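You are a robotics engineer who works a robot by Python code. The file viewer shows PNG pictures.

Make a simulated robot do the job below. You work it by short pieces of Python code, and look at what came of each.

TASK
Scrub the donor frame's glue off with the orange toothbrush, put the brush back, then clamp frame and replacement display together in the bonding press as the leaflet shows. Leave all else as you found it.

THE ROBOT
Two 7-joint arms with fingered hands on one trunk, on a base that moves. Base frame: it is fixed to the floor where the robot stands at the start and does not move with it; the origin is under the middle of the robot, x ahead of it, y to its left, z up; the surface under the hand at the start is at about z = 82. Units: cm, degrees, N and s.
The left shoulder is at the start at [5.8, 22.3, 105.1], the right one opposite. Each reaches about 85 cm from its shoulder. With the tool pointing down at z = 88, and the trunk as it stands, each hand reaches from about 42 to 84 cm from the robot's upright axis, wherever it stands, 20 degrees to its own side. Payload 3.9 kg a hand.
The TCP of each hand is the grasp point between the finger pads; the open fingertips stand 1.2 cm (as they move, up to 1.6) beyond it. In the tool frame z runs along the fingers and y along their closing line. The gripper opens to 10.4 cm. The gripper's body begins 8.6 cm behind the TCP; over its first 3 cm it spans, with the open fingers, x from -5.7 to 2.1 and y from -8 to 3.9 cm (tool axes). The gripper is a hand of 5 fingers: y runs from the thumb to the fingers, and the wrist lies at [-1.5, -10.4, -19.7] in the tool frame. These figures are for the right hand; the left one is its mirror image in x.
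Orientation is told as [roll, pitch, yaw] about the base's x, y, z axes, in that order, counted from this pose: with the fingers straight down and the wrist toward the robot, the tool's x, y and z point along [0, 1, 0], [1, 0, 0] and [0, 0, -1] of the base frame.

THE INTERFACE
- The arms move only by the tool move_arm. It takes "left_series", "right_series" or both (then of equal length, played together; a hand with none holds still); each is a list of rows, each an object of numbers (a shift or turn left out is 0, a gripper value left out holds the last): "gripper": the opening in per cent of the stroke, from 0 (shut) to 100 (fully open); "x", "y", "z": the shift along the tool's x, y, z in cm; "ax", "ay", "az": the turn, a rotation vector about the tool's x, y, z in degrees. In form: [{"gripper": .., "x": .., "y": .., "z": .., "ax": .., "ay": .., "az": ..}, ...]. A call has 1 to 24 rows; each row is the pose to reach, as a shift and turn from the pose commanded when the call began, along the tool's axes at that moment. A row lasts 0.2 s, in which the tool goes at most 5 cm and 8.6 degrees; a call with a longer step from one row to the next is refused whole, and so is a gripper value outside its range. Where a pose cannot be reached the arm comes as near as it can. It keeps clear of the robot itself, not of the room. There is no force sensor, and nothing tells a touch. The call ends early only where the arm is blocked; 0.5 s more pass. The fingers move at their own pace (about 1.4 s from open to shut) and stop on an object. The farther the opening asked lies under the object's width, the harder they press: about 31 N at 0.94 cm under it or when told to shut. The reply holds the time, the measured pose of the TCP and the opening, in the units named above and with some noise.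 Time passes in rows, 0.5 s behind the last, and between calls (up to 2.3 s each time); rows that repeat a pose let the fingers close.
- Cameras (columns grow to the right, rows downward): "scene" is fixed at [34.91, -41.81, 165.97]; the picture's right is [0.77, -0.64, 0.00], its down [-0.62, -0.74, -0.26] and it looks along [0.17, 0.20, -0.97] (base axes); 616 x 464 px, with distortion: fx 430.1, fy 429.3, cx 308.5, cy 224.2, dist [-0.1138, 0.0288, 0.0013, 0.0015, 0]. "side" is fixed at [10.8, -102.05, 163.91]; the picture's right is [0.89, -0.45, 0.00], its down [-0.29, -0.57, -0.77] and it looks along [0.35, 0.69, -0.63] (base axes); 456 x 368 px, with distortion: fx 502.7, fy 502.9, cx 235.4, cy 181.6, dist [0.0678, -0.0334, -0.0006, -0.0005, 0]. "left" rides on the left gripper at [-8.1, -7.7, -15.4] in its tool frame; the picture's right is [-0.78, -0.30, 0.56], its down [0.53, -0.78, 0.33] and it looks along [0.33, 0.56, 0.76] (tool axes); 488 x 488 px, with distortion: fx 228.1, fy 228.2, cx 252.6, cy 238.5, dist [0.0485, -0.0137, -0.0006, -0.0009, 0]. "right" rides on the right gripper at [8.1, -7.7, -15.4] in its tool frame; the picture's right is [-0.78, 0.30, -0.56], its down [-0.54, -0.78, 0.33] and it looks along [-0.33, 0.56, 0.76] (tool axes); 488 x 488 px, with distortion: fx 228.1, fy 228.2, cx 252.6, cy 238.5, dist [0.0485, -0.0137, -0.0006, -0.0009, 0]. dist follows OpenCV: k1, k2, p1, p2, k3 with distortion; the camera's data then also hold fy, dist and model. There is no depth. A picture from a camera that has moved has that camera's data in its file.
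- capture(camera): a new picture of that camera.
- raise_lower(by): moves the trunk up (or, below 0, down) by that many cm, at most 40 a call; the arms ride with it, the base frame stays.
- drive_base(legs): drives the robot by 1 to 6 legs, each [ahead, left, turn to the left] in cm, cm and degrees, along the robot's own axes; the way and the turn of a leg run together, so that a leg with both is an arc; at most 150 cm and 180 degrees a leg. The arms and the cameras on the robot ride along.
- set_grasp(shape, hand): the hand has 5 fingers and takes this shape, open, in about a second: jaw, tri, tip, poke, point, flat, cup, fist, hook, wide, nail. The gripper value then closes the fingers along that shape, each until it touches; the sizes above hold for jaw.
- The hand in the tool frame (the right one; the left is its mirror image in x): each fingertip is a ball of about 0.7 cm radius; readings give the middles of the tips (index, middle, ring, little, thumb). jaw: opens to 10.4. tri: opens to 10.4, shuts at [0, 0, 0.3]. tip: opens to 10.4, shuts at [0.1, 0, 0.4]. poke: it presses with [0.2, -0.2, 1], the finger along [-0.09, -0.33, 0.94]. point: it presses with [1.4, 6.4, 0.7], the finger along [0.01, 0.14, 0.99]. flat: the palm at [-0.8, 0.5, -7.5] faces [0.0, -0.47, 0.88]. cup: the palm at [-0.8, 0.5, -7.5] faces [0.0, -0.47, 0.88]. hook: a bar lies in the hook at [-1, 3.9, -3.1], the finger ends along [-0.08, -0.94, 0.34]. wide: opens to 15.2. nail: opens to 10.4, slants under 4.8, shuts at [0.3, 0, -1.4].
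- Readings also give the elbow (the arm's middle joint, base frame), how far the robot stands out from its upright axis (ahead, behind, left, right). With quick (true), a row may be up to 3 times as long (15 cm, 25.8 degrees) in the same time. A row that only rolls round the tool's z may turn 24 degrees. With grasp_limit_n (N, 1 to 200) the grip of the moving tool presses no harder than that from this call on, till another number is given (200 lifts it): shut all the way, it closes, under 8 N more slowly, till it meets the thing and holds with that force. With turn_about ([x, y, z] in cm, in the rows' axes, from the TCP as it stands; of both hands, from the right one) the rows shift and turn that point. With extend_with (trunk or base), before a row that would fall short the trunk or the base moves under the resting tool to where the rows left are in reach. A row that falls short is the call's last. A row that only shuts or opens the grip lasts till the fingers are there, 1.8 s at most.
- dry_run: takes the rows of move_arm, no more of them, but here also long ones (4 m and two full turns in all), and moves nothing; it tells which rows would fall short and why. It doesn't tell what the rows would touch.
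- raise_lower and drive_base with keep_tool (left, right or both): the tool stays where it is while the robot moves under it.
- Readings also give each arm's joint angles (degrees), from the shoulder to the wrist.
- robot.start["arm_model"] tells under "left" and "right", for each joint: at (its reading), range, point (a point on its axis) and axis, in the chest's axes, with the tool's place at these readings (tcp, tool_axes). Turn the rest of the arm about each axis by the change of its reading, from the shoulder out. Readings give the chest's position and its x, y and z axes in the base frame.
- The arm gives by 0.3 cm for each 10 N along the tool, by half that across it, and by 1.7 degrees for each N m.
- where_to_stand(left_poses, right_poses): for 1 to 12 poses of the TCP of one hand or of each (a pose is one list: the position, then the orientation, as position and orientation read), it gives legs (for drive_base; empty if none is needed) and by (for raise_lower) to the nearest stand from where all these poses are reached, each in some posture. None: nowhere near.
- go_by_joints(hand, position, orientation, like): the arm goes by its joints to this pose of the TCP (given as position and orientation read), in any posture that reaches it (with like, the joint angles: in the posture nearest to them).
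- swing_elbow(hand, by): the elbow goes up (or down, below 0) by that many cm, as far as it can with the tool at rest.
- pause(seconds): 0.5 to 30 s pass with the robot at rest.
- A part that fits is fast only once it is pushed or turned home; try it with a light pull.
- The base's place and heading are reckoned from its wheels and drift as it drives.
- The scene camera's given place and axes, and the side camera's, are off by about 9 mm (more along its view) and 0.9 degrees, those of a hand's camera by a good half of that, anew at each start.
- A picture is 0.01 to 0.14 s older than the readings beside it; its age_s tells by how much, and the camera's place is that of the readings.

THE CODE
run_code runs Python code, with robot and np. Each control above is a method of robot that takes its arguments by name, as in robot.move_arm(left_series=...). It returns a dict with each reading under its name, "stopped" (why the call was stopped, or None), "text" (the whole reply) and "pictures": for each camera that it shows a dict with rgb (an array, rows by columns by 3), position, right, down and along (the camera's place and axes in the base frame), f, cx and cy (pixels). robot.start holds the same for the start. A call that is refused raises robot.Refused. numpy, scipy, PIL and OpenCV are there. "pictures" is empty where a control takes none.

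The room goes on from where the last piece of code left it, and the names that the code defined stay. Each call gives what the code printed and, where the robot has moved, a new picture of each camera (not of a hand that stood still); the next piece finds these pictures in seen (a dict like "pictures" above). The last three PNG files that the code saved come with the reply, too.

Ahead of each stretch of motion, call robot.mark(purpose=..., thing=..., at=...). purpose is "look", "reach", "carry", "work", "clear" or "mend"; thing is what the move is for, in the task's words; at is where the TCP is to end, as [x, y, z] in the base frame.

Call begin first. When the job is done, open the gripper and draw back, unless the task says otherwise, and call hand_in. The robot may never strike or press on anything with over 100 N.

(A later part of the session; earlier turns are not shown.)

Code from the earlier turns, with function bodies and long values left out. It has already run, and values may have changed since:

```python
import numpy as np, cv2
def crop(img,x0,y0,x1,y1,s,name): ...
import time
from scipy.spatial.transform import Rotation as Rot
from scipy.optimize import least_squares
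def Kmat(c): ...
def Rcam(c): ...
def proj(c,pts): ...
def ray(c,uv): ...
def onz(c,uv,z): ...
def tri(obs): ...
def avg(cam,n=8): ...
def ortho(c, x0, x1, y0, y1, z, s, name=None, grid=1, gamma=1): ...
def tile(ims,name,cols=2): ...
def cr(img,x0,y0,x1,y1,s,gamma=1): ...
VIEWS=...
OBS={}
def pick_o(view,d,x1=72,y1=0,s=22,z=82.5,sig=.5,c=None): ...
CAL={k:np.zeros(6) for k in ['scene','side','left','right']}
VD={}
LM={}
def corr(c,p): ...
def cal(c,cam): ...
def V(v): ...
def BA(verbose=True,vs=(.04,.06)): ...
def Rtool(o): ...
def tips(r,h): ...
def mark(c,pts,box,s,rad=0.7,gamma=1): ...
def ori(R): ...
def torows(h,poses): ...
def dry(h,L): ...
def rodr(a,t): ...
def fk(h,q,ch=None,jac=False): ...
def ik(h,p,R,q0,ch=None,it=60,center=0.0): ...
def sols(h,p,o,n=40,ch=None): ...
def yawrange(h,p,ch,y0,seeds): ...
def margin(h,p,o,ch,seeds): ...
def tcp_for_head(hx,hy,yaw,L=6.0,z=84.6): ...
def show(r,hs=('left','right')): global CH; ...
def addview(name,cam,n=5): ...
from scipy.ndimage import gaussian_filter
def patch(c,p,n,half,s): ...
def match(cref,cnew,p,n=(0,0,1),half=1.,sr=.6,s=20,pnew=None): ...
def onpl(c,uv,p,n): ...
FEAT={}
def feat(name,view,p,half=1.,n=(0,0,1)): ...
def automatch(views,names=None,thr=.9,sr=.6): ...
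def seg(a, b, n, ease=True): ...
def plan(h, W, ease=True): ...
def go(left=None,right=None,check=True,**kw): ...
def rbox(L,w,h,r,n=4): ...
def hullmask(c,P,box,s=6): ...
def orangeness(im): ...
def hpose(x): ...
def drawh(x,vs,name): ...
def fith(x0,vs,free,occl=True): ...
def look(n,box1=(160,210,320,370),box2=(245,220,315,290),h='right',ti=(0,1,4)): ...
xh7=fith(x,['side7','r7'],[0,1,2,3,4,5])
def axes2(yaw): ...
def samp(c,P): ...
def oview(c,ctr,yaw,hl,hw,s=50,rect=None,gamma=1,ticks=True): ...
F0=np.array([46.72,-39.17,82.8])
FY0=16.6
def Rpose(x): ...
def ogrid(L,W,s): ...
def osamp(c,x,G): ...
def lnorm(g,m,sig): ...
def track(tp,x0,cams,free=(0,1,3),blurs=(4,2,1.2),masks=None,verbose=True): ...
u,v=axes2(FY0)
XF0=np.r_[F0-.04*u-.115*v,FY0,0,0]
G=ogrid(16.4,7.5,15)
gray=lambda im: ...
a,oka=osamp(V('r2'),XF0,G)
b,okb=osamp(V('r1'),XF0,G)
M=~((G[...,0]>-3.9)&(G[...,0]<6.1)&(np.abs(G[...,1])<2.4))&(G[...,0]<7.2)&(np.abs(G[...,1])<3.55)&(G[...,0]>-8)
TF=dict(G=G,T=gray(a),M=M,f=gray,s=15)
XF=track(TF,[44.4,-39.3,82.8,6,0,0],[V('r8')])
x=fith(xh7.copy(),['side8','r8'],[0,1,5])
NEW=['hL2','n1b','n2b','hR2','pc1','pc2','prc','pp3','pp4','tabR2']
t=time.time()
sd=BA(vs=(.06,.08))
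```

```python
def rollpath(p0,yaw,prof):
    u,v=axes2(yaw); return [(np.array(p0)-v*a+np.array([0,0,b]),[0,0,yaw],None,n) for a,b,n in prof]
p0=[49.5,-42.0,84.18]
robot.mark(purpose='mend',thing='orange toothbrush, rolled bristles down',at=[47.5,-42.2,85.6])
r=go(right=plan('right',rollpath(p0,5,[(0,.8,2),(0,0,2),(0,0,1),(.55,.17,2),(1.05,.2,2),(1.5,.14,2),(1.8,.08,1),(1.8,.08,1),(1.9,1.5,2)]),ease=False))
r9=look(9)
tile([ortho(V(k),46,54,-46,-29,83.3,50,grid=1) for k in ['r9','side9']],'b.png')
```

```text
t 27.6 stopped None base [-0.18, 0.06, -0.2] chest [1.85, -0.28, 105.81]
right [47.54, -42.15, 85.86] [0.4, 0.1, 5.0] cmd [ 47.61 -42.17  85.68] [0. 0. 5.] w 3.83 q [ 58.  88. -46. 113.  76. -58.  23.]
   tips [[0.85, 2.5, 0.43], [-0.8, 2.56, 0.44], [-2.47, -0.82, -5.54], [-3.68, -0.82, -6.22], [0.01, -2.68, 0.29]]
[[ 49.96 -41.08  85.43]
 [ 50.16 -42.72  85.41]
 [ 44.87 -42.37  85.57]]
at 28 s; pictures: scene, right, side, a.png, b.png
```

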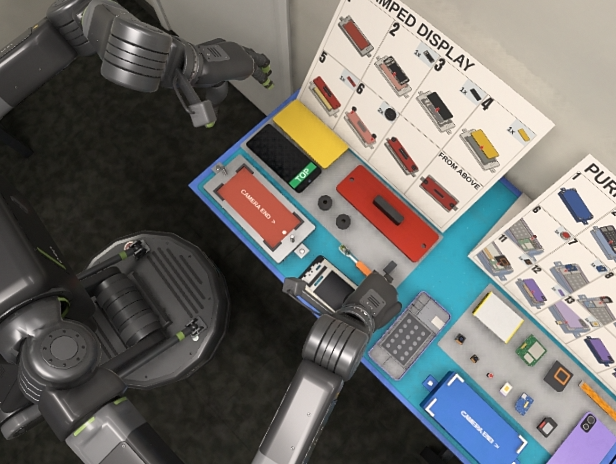

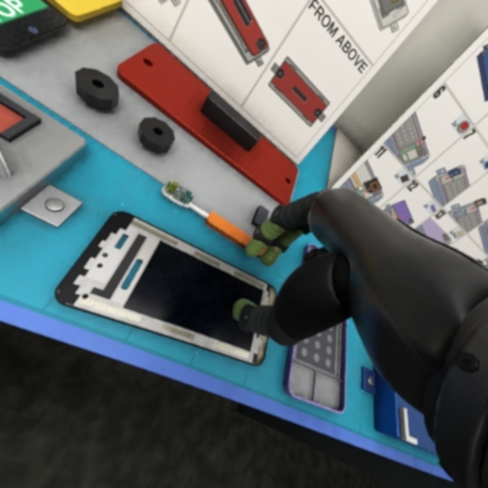

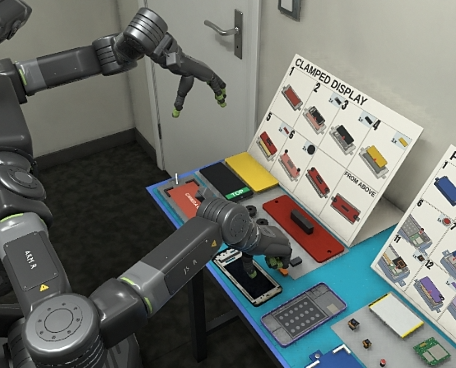

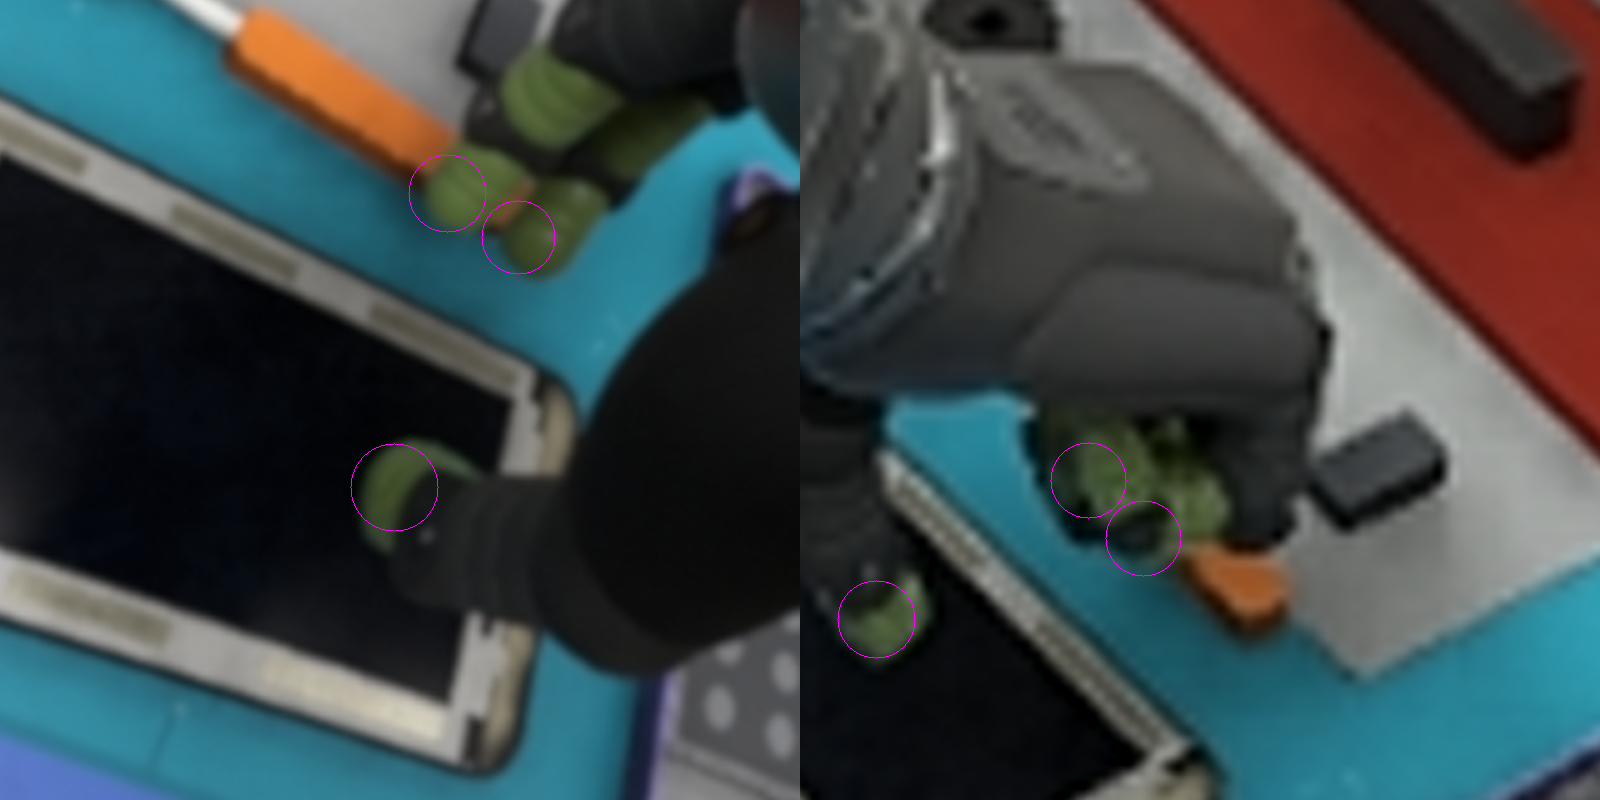

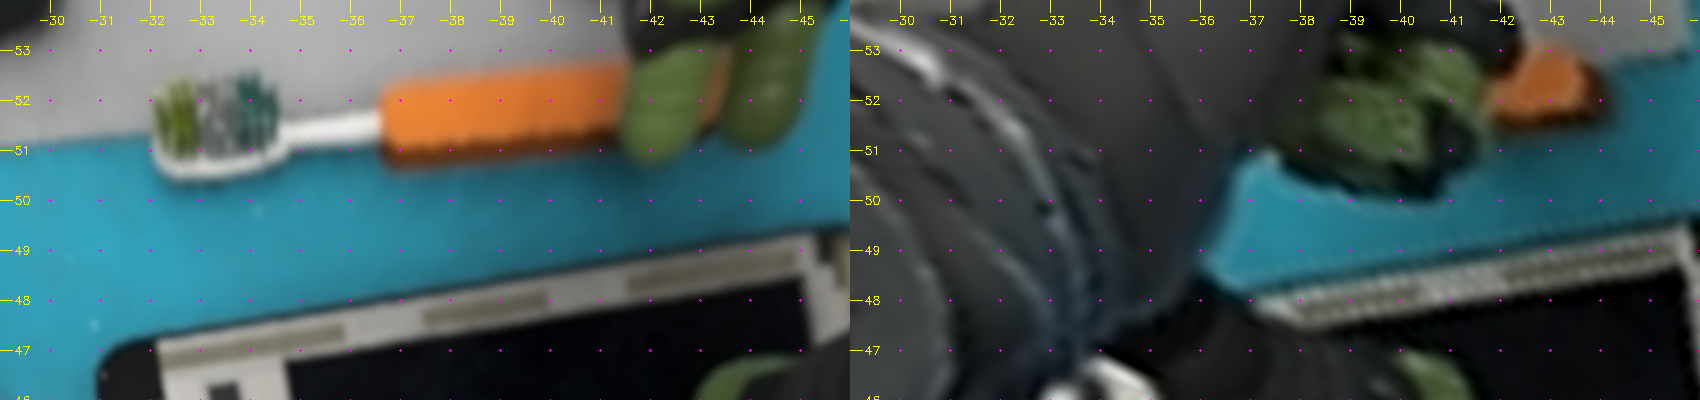

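```python
p0=[49.5,-42.0,83.85]
r=go(right=plan('right',rollpath(p0,5,[(0,1.2,3),(0,0,3),(0,0,1)]),ease=False))
r10=look(10)
tile([ortho(V(k),46,54,-46,-29,83.3,50,grid=1) for k in ['r10','side10']],'b.png')
```

```text
t 29.1 stopped None base [-0.18, 0.06, -0.2] chest [1.85, -0.26, 105.81]
right [49.53, -41.9, 84.1] [0.4, -0.1, 4.9] cmd [ 49.5  -42.    83.85] [0. 0. 5.] w 3.85 q [ 57.  83. -46. 109.  73. -58.  22.]
   tips [[0.85, 2.5, 0.43], [-0.8, 2.58, 0.29], [-2.47, -0.82, -5.54], [-3.68, -0.82, -6.22], [0.01, -2.68, 0.29]]
[[ 51.95 -40.84  83.68]
 [ 52.17 -42.47  83.81]
 [ 46.86 -42.12  83.81]]
at 30 s; pictures: scene, right, side, a.png, b.png
```

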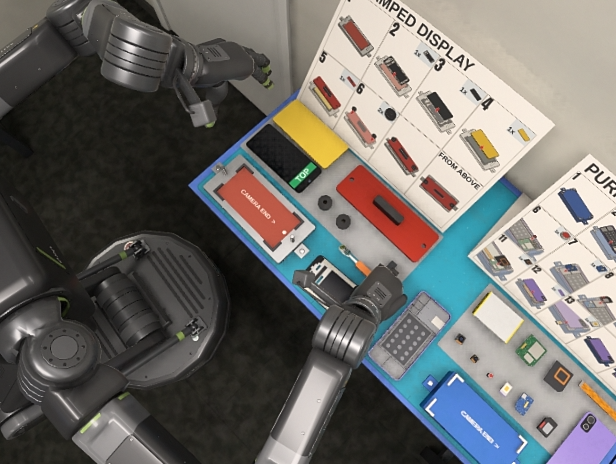

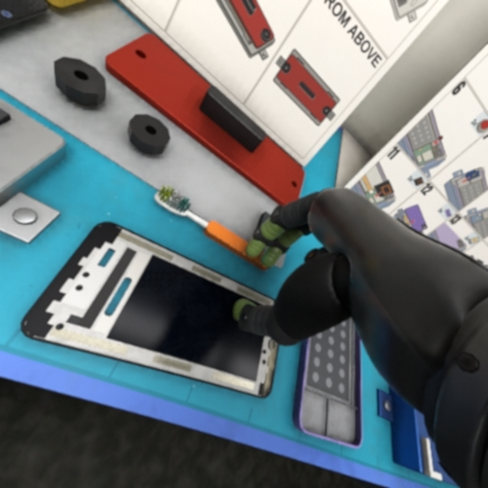

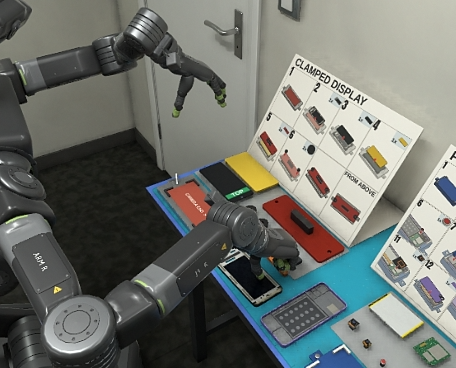

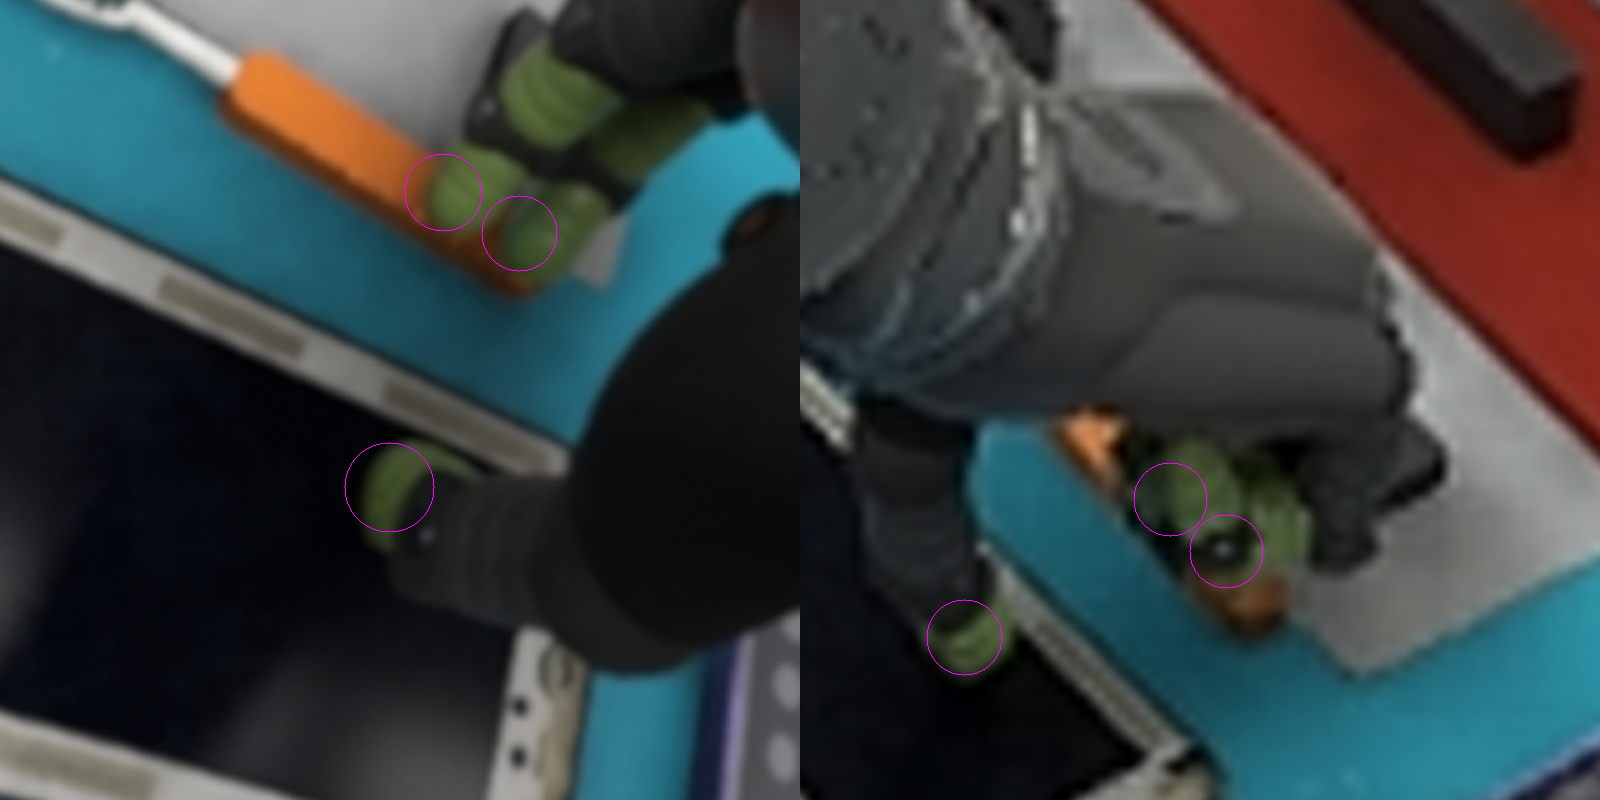

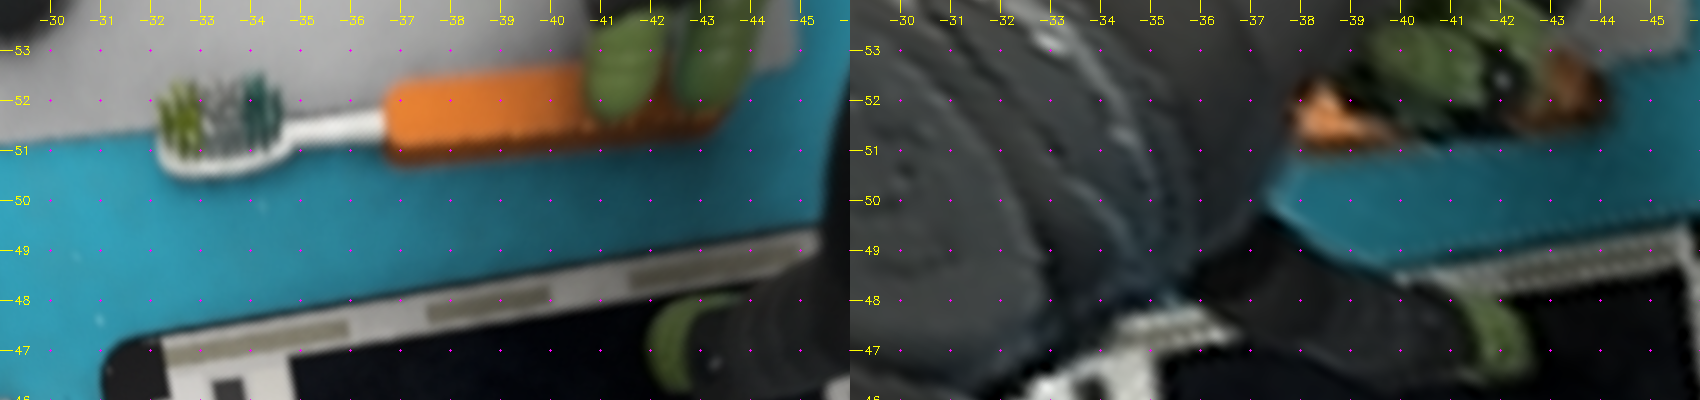

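```python
p0=[49.5,-42.0,83.8]
r=go(right=plan('right',rollpath(p0,5,[(0,0,1),(.55,.15,2),(1.05,.18,2),(1.5,.12,2),(1.8,.08,1),(1.8,.08,1),(1.8,1.6,2)]),ease=False))
r11=look(11)
tile([ortho(V(k),46,54,-46,-29,83.3,50,grid=1) for k in ['r11','side11']],'b.png')
```

```text
t 32.4 stopped None base [-0.18, 0.06, -0.2] chest [1.86, -0.28, 105.81]
right [47.54, -42.31, 85.36] [0.2, 0.1, 5.0] cmd [ 47.71 -42.16  85.4 ] [0. 0. 5.] w 3.82 q [ 57.  87. -45. 112.  76. -58.  23.]
   tips [[0.95, 2.48, 0.29], [-0.8, 2.55, 0.41], [-2.47, -0.82, -5.54], [-3.68, -0.82, -6.22], [0.01, -2.68, 0.29]]
[[ 49.93 -41.15  85.07]
 [ 50.15 -42.88  84.94]
 [ 44.87 -42.53  85.07]]
at 32 s; pictures: scene, right, side, a.png, b.png
```

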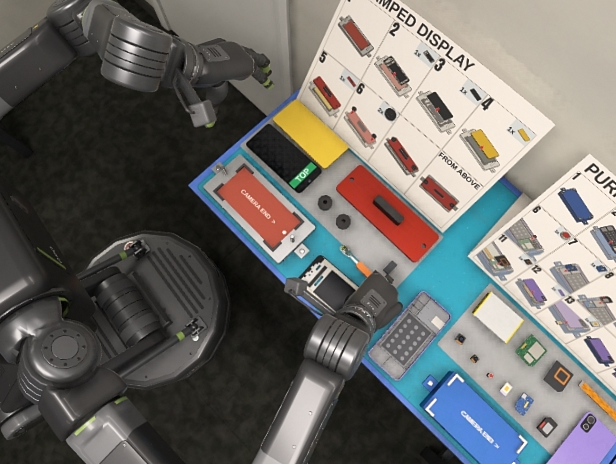

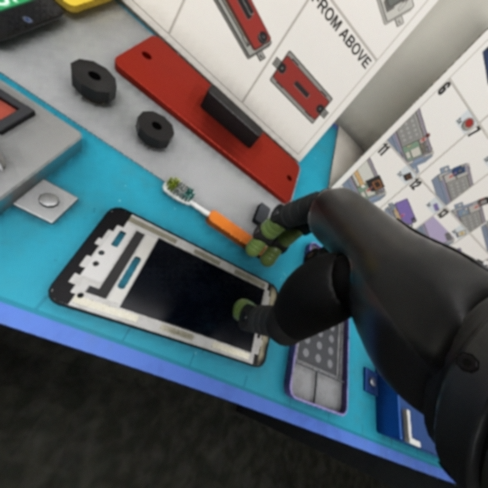

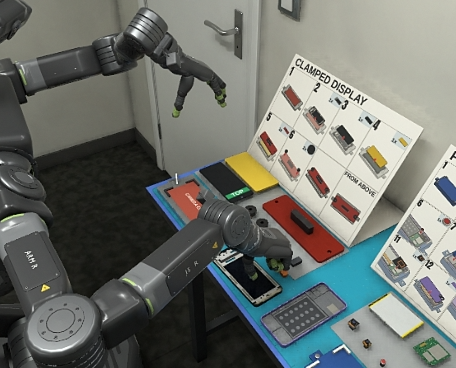

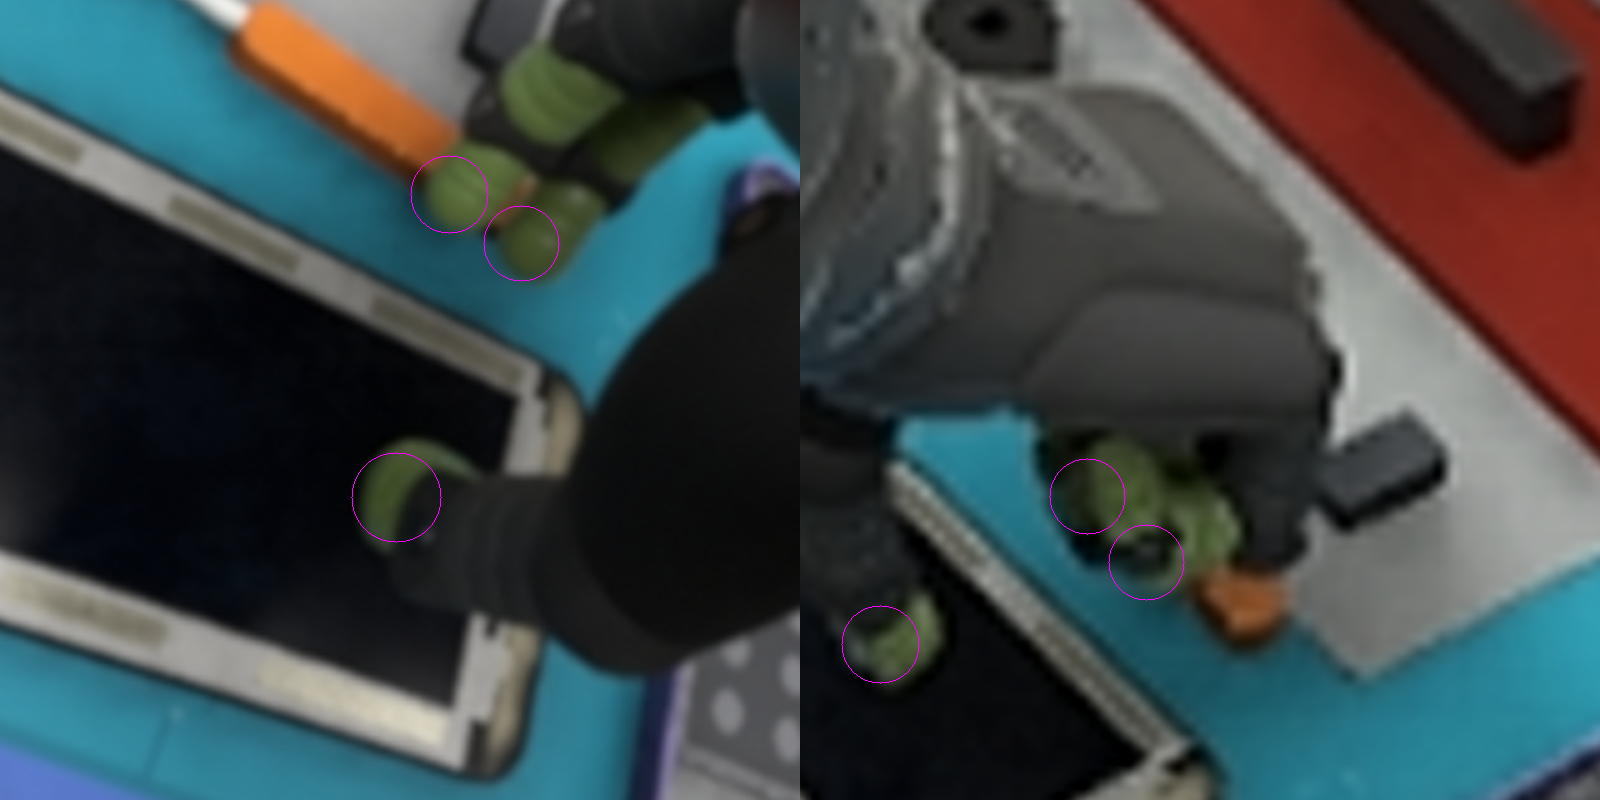

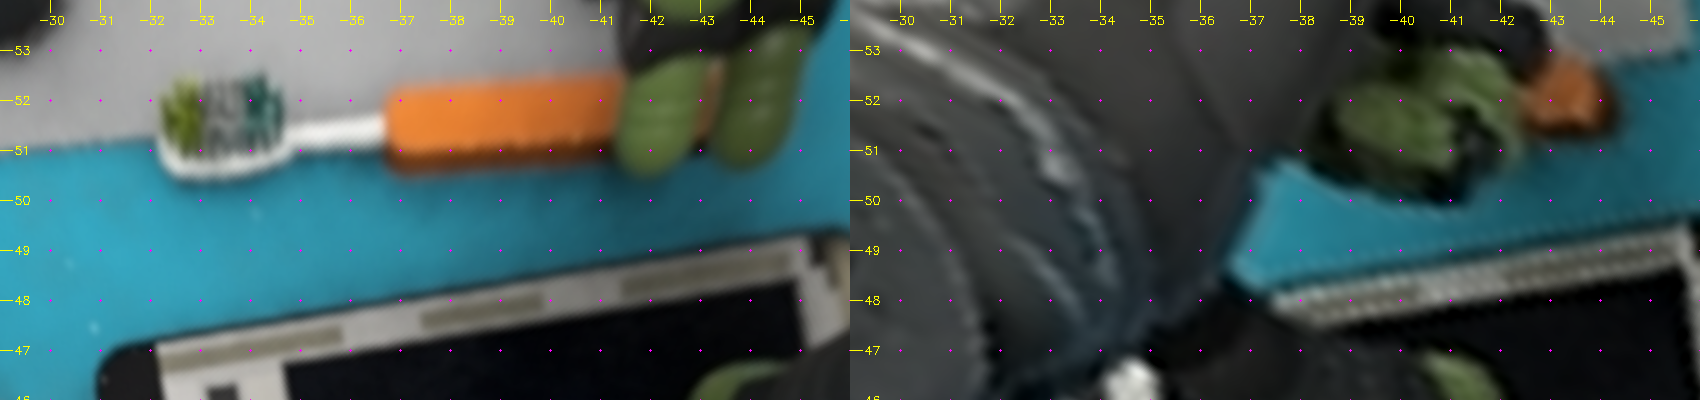

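```python
p0=[51.15-2.62,-35.05,82.5+.12]
robot.mark(purpose='mend',thing='orange toothbrush, rolled bristles down',at=[47.4,-35.1,86])
r=go(right=plan('right',rollpath(p0,4,[(-1.7,3.2,4),(-1.7,1.65,2),(-1.1,1.65,2),(-.3,1.85,2),(.5,1.95,2),(1.0,2.05,1),(1.1,3.3,2)]),ease=False))
r12=look(12)
tile([ortho(V(k),46,54,-46,-29,83.3,50,grid=1) for k in ['r12','side12']],'b.png')
```

```text
t 35.9 stopped None base [-0.18, 0.06, -0.2] chest [2.17, -0.3, 105.54]
right [47.51, -35.16, 86.05] [-0.1, 0.1, 3.9] cmd [ 47.43 -35.13  85.92] [0. 0. 4.] w 3.82 q [ 62.  80. -47. 121.  66. -68.  38.]
   tips [[0.95, 2.48, 0.29], [-0.8, 2.55, 0.41], [-2.47, -0.82, -5.54], [-3.68, -0.82, -6.22], [0.01, -2.68, 0.29]]
[[ 49.92 -34.04  85.75]
 [ 50.11 -35.79  85.64]
 [ 44.84 -35.33  85.76]]
at 36 s; pictures: scene, right, side, a.png, b.png
```

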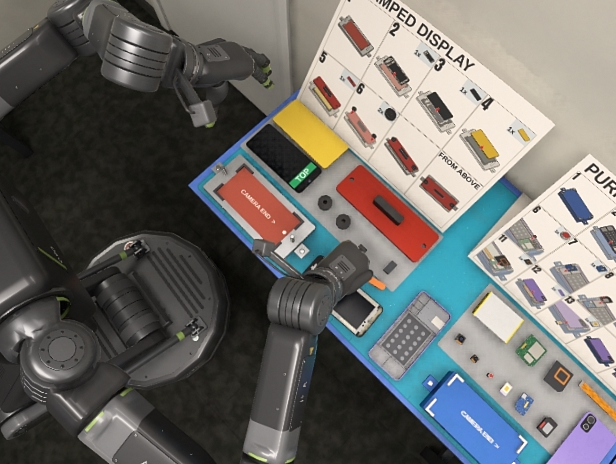

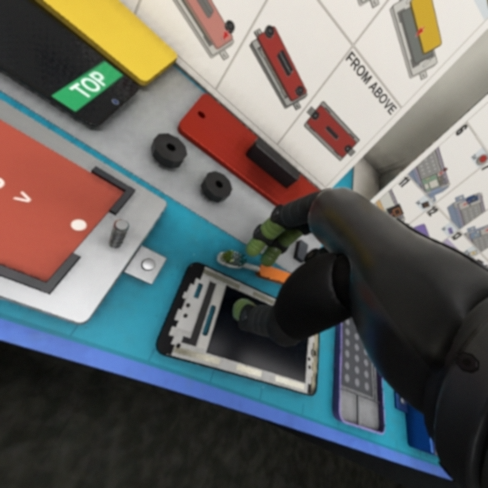

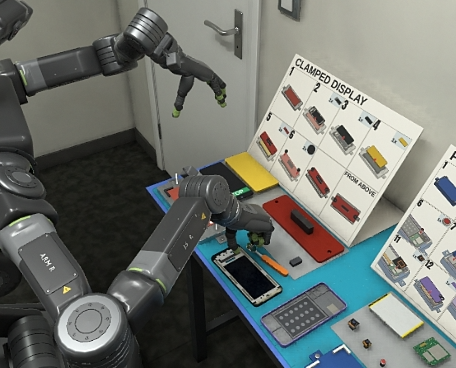

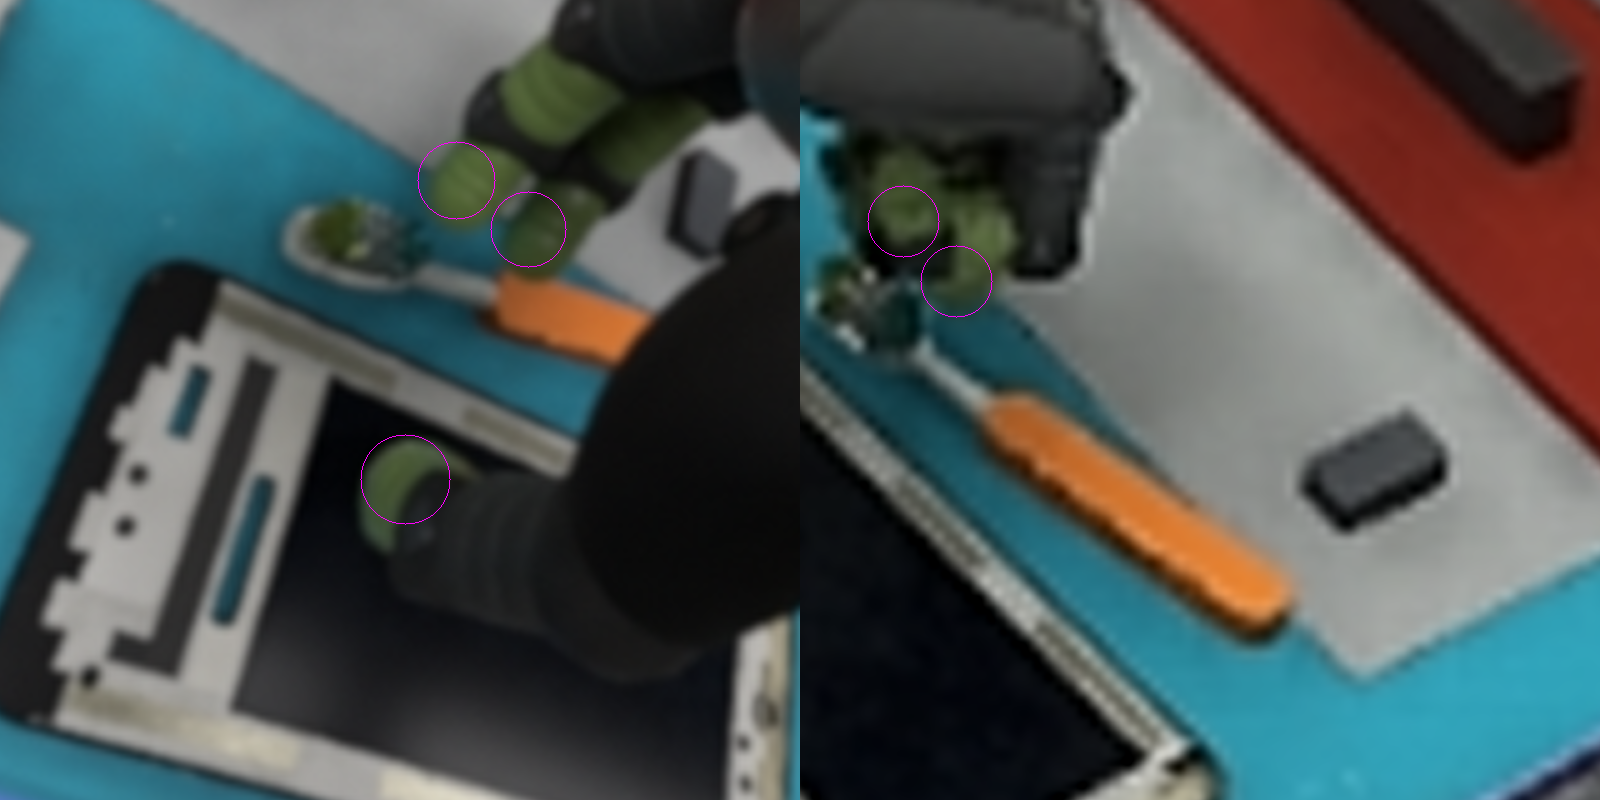

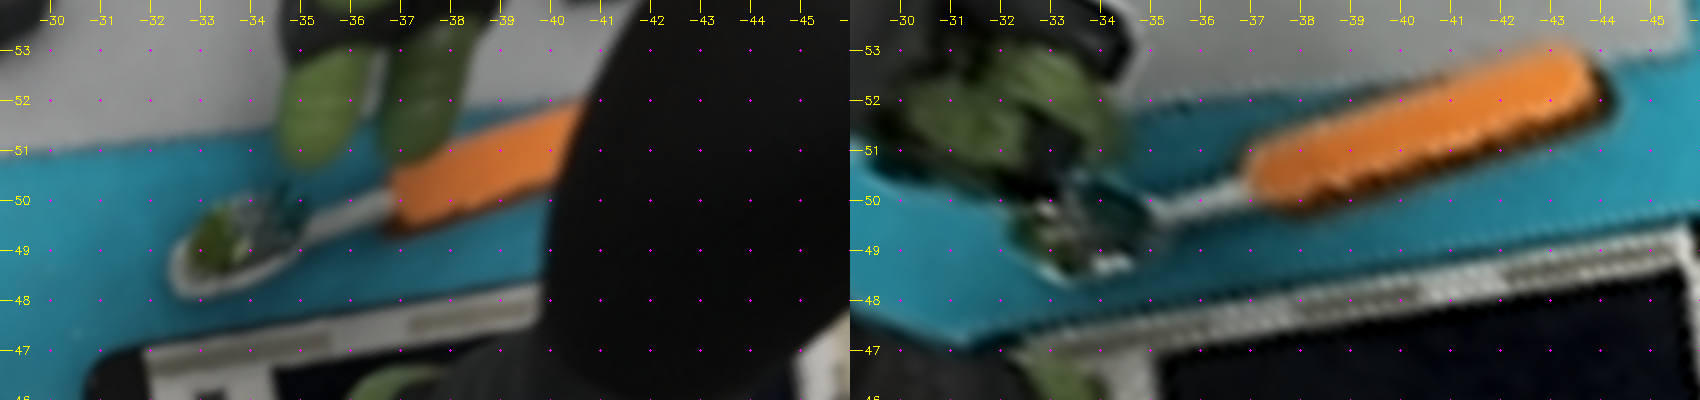

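```python
def dry2(L,Rr):
    return robot.dry_run(left_series=torows('left',[(p,Rtool(o),None) for p,o in L]),right_series=torows('right',[(p,Rtool(o),None) for p,o in Rr]))['text'].split('\n')[:-2]
for C,psi in [([52,-22,91],-15),([55,-22,91],-20),([52,-18,92],-10),([56,-25,90],-25)]:
  for pr,pl in[(-45,45),(-60,30)]:
    u,v=axes2(psi); C=np.array(C,float); pR=C+3.5*u; pL=C-3.4*u
    L=[(pL-6*u+[0,0,3],[0,pl,psi]),(pL,[0,pl,psi]),(pL,[0,pl,psi]),(pL,[0,pr,psi]),(pL,[0,pr,psi])]
    Rr=[(pR,[0,pr,psi]),(pR,[0,pr,psi]),(pR+10*u,[0,0,psi]),(pR+10*u,[0,pl,psi]),(pR,[0,pl,psi])]
    print(C,psi,pr,dry2(L,Rr))
```

```text
[ 52. -22.  91.] -15 -45 ["left hand would fall short: row 1, 2, 3, 4 (row 1: the arm would meet the robot's body; short by 2.4 cm and 9.0 degrees; another posture of the arm reaches the last pose; with extend_with the robot looks for a place from which the rows are in reach)"]
[ 52. -22.  91.] -15 -60 ['left hand would fall short: row 2, 3 (row 2: joint 2 at its end (1 is at the shoulder); short by 3.0 cm and 0.0 degrees; another posture of the arm reaches the last pose; with extend_with the robot looks for a place from which the rows are in reach)']
[ 55. -22.  91.] -20 -45 ["left hand would fall short: row 1, 2, 3, 4 (row 1: the arm would meet the robot's body; short by 4.4 cm and 14.0 degrees; another posture of the arm reaches the last pose; with extend_with the robot looks for a place from which the rows are in reach)"]
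[ 55. -22.  91.] -20 -60 ['left hand would fall short: row 1, 2, 3, 4 (row 1: joint 2 at its end (1 is at the shoulder); short by 1.3 cm and 3.0 degrees; another posture of the arm reaches the last pose; with extend_with the robot looks for a place from which the rows are in reach)']
[ 52. -18.  92.] -10 -45 ['left hand would fall short: row 1, 2, 3 (row 1: the arm is stretched; short by 0.4 cm and 2.0 degrees; another posture of the arm reaches the last pose; with extend_with the robot looks for a place from which the rows are in reach)']
[ 52. -18.  92.] -10 -60 ['every row is in reach']
[ 56. -25.  90.] -25 -45 ['left hand would fall short: row 1, 2, 3, 4 (row 1: joint 2 at its end (1 is at the shoulder); short by 7.0 cm and 20.0 degrees; another posture of the arm reaches the last pose; with extend_with the robot looks for a place from which the rows are in reach)']
[ 56. -25.  90.] -25 -60 ['left hand would fall short: row 1, 2, 3, 4 (row 1: joint 2 at its end (1 is at the shoulder); short by 4.2 cm and 9.0 degrees; another posture of the arm reaches the last pose; with extend_with the robot looks for a place from which the rows are in reach)']
at 36 s; pictures: scene, side
```

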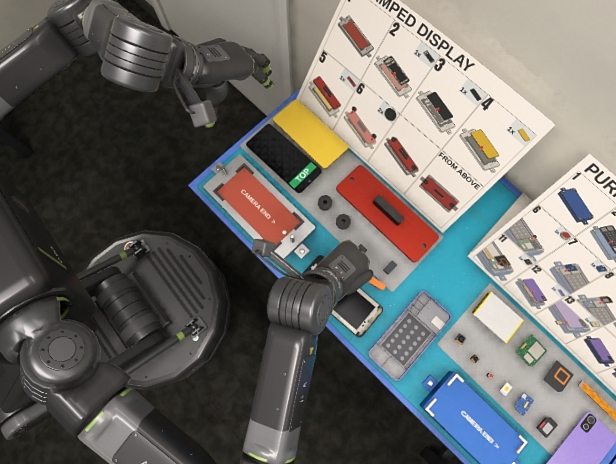

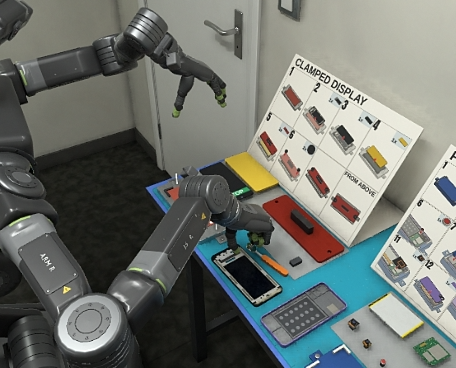

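```python
def fixview(v,names=None,sr=.7,thr=.9,verbose=True):
    for it in range(2):
        import io,contextlib
        with contextlib.redirect_stdout(io.StringIO()): automatch([v],names,thr=thr,sr=sr if it==0 else .35)
        ks=[k for k,w in OBS if w==v and k in LM and k in FEAT]; P=np.array([LM[k] for k in ks]); U=np.array([OBS[(k,v)][0] for k in ks]); cam=VIEWS[v]['cam']
        if not ks: print('no landmarks'); break
        f=lambda d:np.r_[((proj(corr(VIEWS[v]['c'],CAL[cam]+d),P)-U)/.3).ravel(),d/np.array([.15]*3+[.15]*3)]
        VD[v]=least_squares(f,np.zeros(6),loss='soft_l1').x
    e=np.linalg.norm(proj(V(v),P)-U,axis=1) if ks else np.zeros(1)
    if verbose: print(v,len(ks),'rms %.2f'%np.sqrt((e**2).mean()),VD.get(v,np.zeros(6)).round(2),ks)
def truehand(v):
    # hand pose implied by the corrected camera
    h=VIEWS[v]['cam']; rd=VIEWS[v]['rd']; p=np.array(rd[h+'_position']); R=Rtool(rd[h+'_orientation'])
    c0=cal(VIEWS[v]['c'],h); c1=V(v); dR=Rcam(c1).T@Rcam(c0)
    return c1['position']+dR@(p-c0['position']),dR@R
for v in['r9','r10','r11','r12']:
    fixview(v); p,R=truehand(v); print('  read',VIEWS[v]['rd']['right_position'],'true',p.round(2),ori(R).round(1))
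tile([ortho(V(k),46,56,-46,-29,83.05,50,grid=1) for k in ['r12','side12']],'b.png')
```

```text
r9 11 rms 0.42 [ 0.03 -0.03  0.13 -0.19  0.03  0.  ] ['LE', 'Lp1', 'hL2', 'n1b', 'n2b', 'hR2', 'pc1', 'pc2', 'prc', 'pp3', 'tabR2']
  read [47.54, -42.15, 85.86] true [ 47.7  -42.15  85.79] [ 0.5 -0.   5.1]
r10 10 rms 0.28 [-0.08 -0.13  0.04 -0.06 -0.   -0.06] ['LE', 'Lp1', 'hL2', 'n1b', 'n2b', 'hR2', 'pc1', 'prc', 'pp3', 'pp4']
  read [49.53, -41.9, 84.1] true [ 49.64 -41.76  84.08] [ 0.4 -0.2  4.9]
r11 9 rms 0.34 [ 0.09 -0.14 -0.01  0.02 -0.07 -0.03] ['LE', 'Lp1', 'hL2', 'n1b', 'n2b', 'hR2', 'pc1', 'prc', 'pp3']
  read [47.54, -42.31, 85.36] true [ 47.67 -42.31  85.47] [0.2 0.1 4.9]
r12 13 rms 0.37 [ 0.14 -0.17 -0.   -0.19  0.06 -0.09] ['dot', 'O', 'LF', 'LE', 'Lp1', 'Lp2', 'hL2', 'n1b', 'n2b', 'pc1', 'pc2', 'prc', 'pp3']
  read [47.51, -35.16, 86.05] true [ 47.72 -35.11  86.18] [ 0.1 -0.   4. ]
at 36 s; pictures: b.png
```

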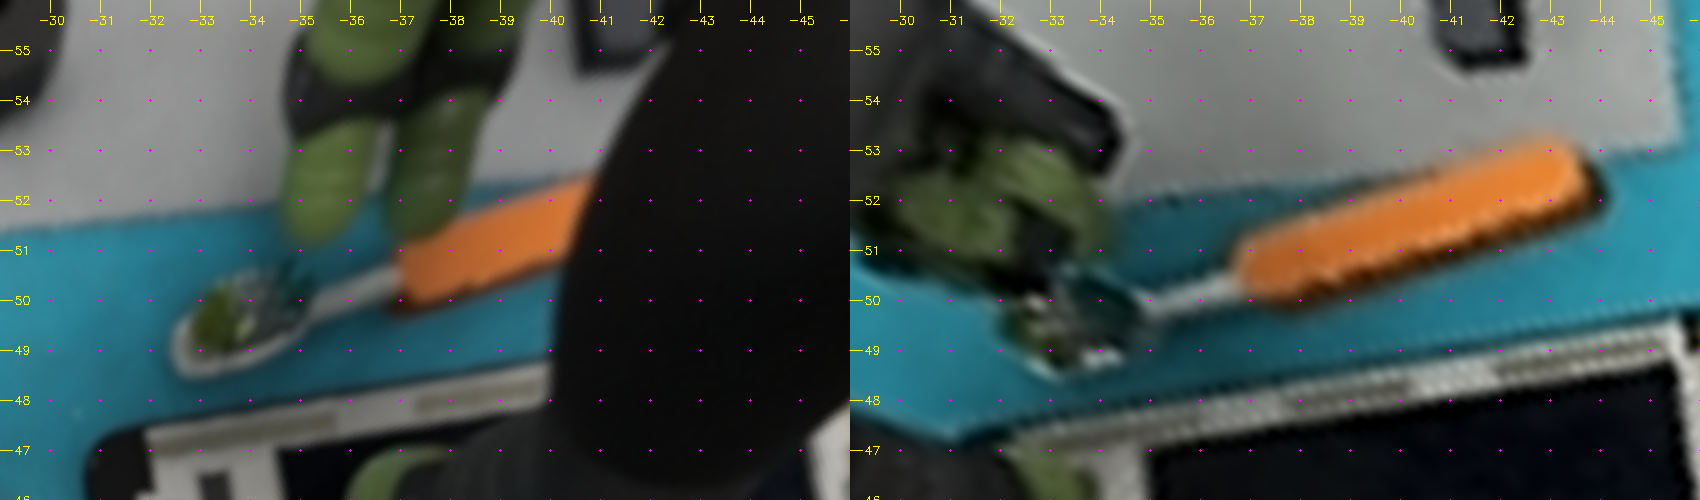

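```python
u,v=axes2(17); p0=np.array([49.65,-34.4,82.5])+2.8*v+[-.15,0,.2-.15]
robot.mark(purpose='mend',thing='orange toothbrush, rolled bristles down',at=(p0+1.6*v+[0,0,3.4]).round(1).tolist())
r=go(right=plan('right',rollpath(p0,17,[(1.75,3.0,3),(1.6,1.25,2),(1.1,1.35,1),(.1,2.1,2),(-.9,2.2,2),(-1.5,2.15,1),(-1.6,3.4,2)]),ease=False))
r13=look(13); fixview('r13')
tile([ortho(V(k),46,56,-46,-29,83.1,50,grid=1) for k in ['r13','side13']],'b.png')
```

```text
t 39.0 stopped None base [-0.18, 0.06, -0.2] chest [2.2, -0.29, 105.54]
right [53.57, -33.23, 85.98] [0.0, 0.1, 17.0] cmd [ 53.71 -33.11  85.95] [ 0.  0. 17.] w 3.82 q [ 67.  67. -47. 106.  71. -70.  17.]
   tips [[0.95, 2.48, 0.29], [-0.8, 2.55, 0.41], [-2.47, -0.82, -5.54], [-3.68, -0.82, -6.22], [0.01, -2.68, 0.29]]
[[ 55.66 -31.6   85.69]
 [ 56.24 -33.25  85.57]
 [ 51.   -34.    85.69]]
r13 16 rms 0.68 [ 0.1   0.03 -0.05  0.02  0.11  0.02] ['O', 'gNR', 'gFL', 'trayNR', 'LF', 'LE', 'Lp2', 'Lp3', 'pp2', 'hL2', 'n1b', 'n2b', 'pc1', 'pc2', 'prc', 'tabR2']
at 39 s; pictures: scene, right, side, a.png, b.png
```

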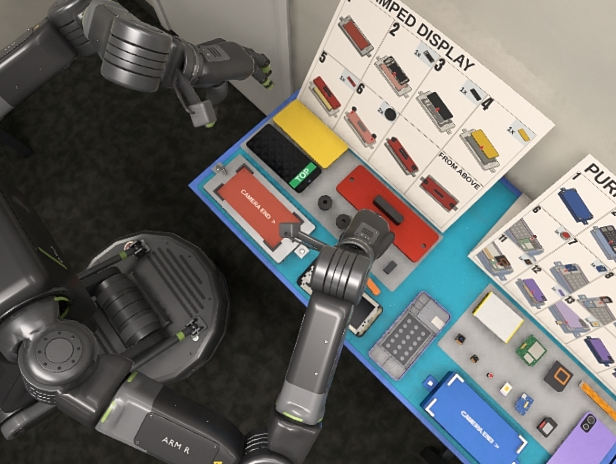

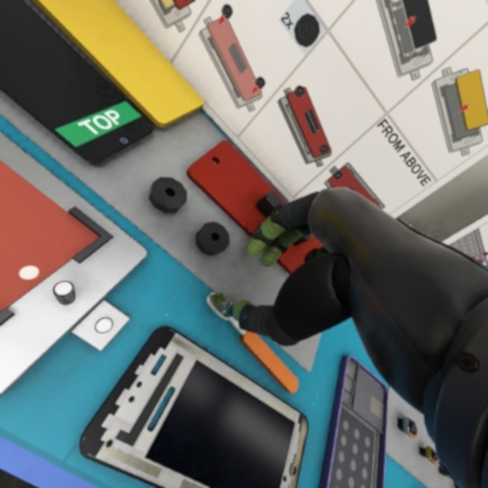

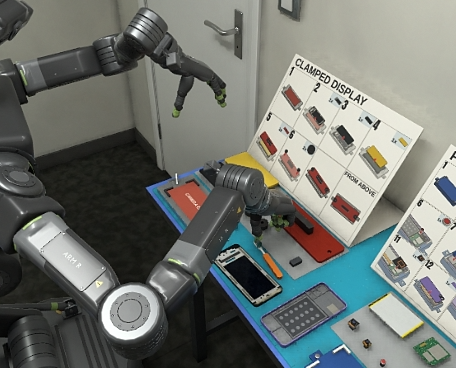

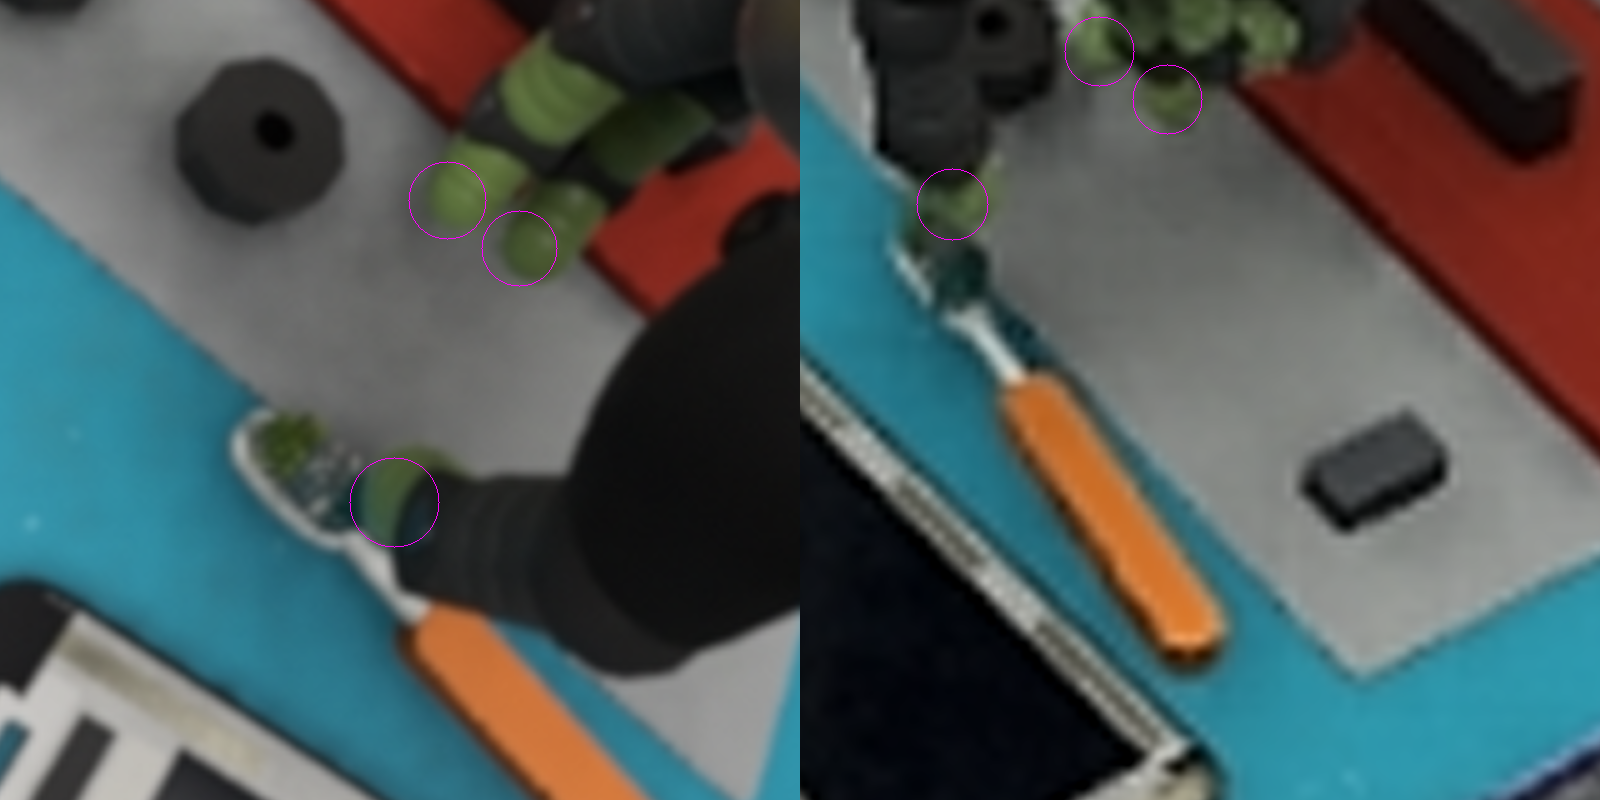

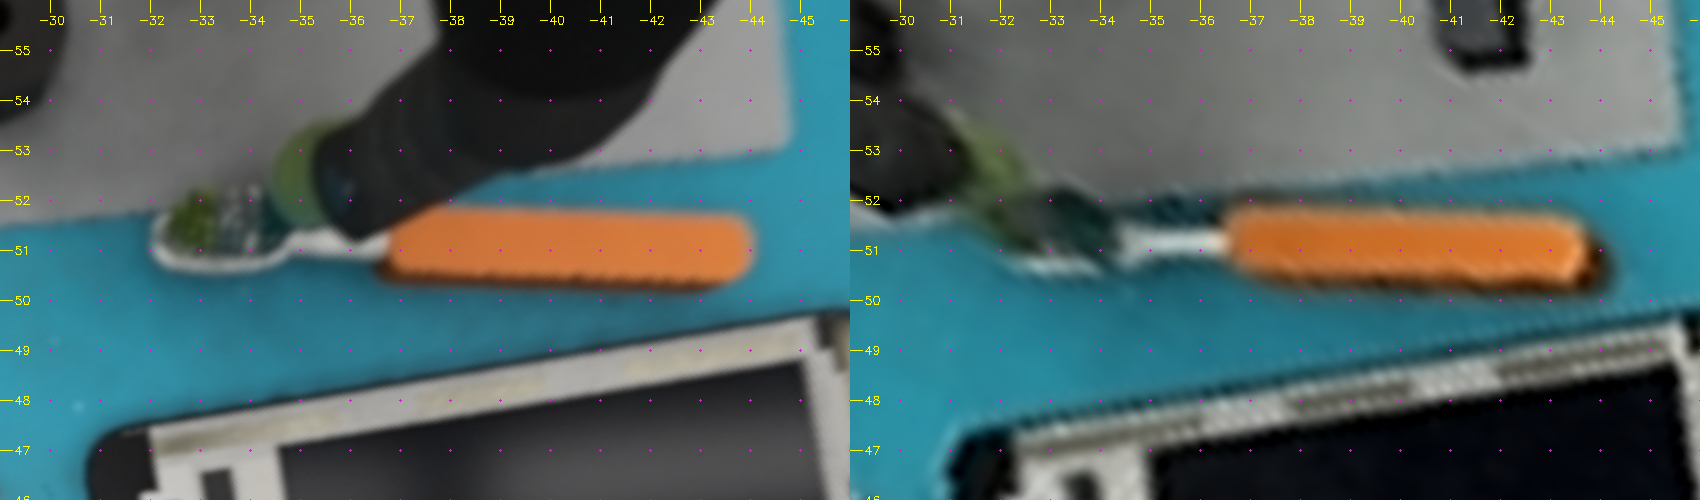

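```python
robot.mark(purpose='mend',thing='orange toothbrush, picked up to turn it over',at=[50.95,-39.6,83.25])
r=go(right=plan('right',[([50.95,-39.6,85.3],[0,2,-2],16,6),([50.95,-39.6,84.5],None,None,2)]))
r14=look(14); fixview('r14'); p,R=truehand('r14'); print(p.round(2),ori(R).round(1))
tile([ortho(V(k),46,56,-46,-29,83.1,50,grid=1) for k in ['r14','side14']],'b.png')
```

```text
t 41.0 stopped None base [-0.18, 0.06, -0.2] chest [2.18, -0.31, 105.54]
right [50.81, -39.67, 84.45] [-0.1, 2.1, -2.1] cmd [ 50.95 -39.6   84.5 ] [ 0.  2. -2.] w 1.59 q [ 62.  76. -46. 110.  65. -69.  34.]
   tips [[0.91, 1.59, 0.35], [-0.81, 1.54, 0.39], [-2.48, -0.78, -5.45], [-3.53, -0.77, -6.23], [-0.02, -1.59, 0.34]]
[[ 52.42 -38.82  84.04]
 [ 52.3  -40.54  84.01]
 [ 49.21 -39.63  84.17]]
r14 12 rms 0.37 [ 0.06 -0.01  0.04 -0.02 -0.01 -0.03] ['Lp1', 'pp1', 'hL2', 'n1b', 'n2b', 'hR2', 'pc1', 'pc2', 'prc', 'pp3', 'pp4', 'LE']
[ 50.86 -39.72  84.46] [-0.1  2.1 -2.1]
at 41 s; pictures: scene, right, side, a.png, b.png
```

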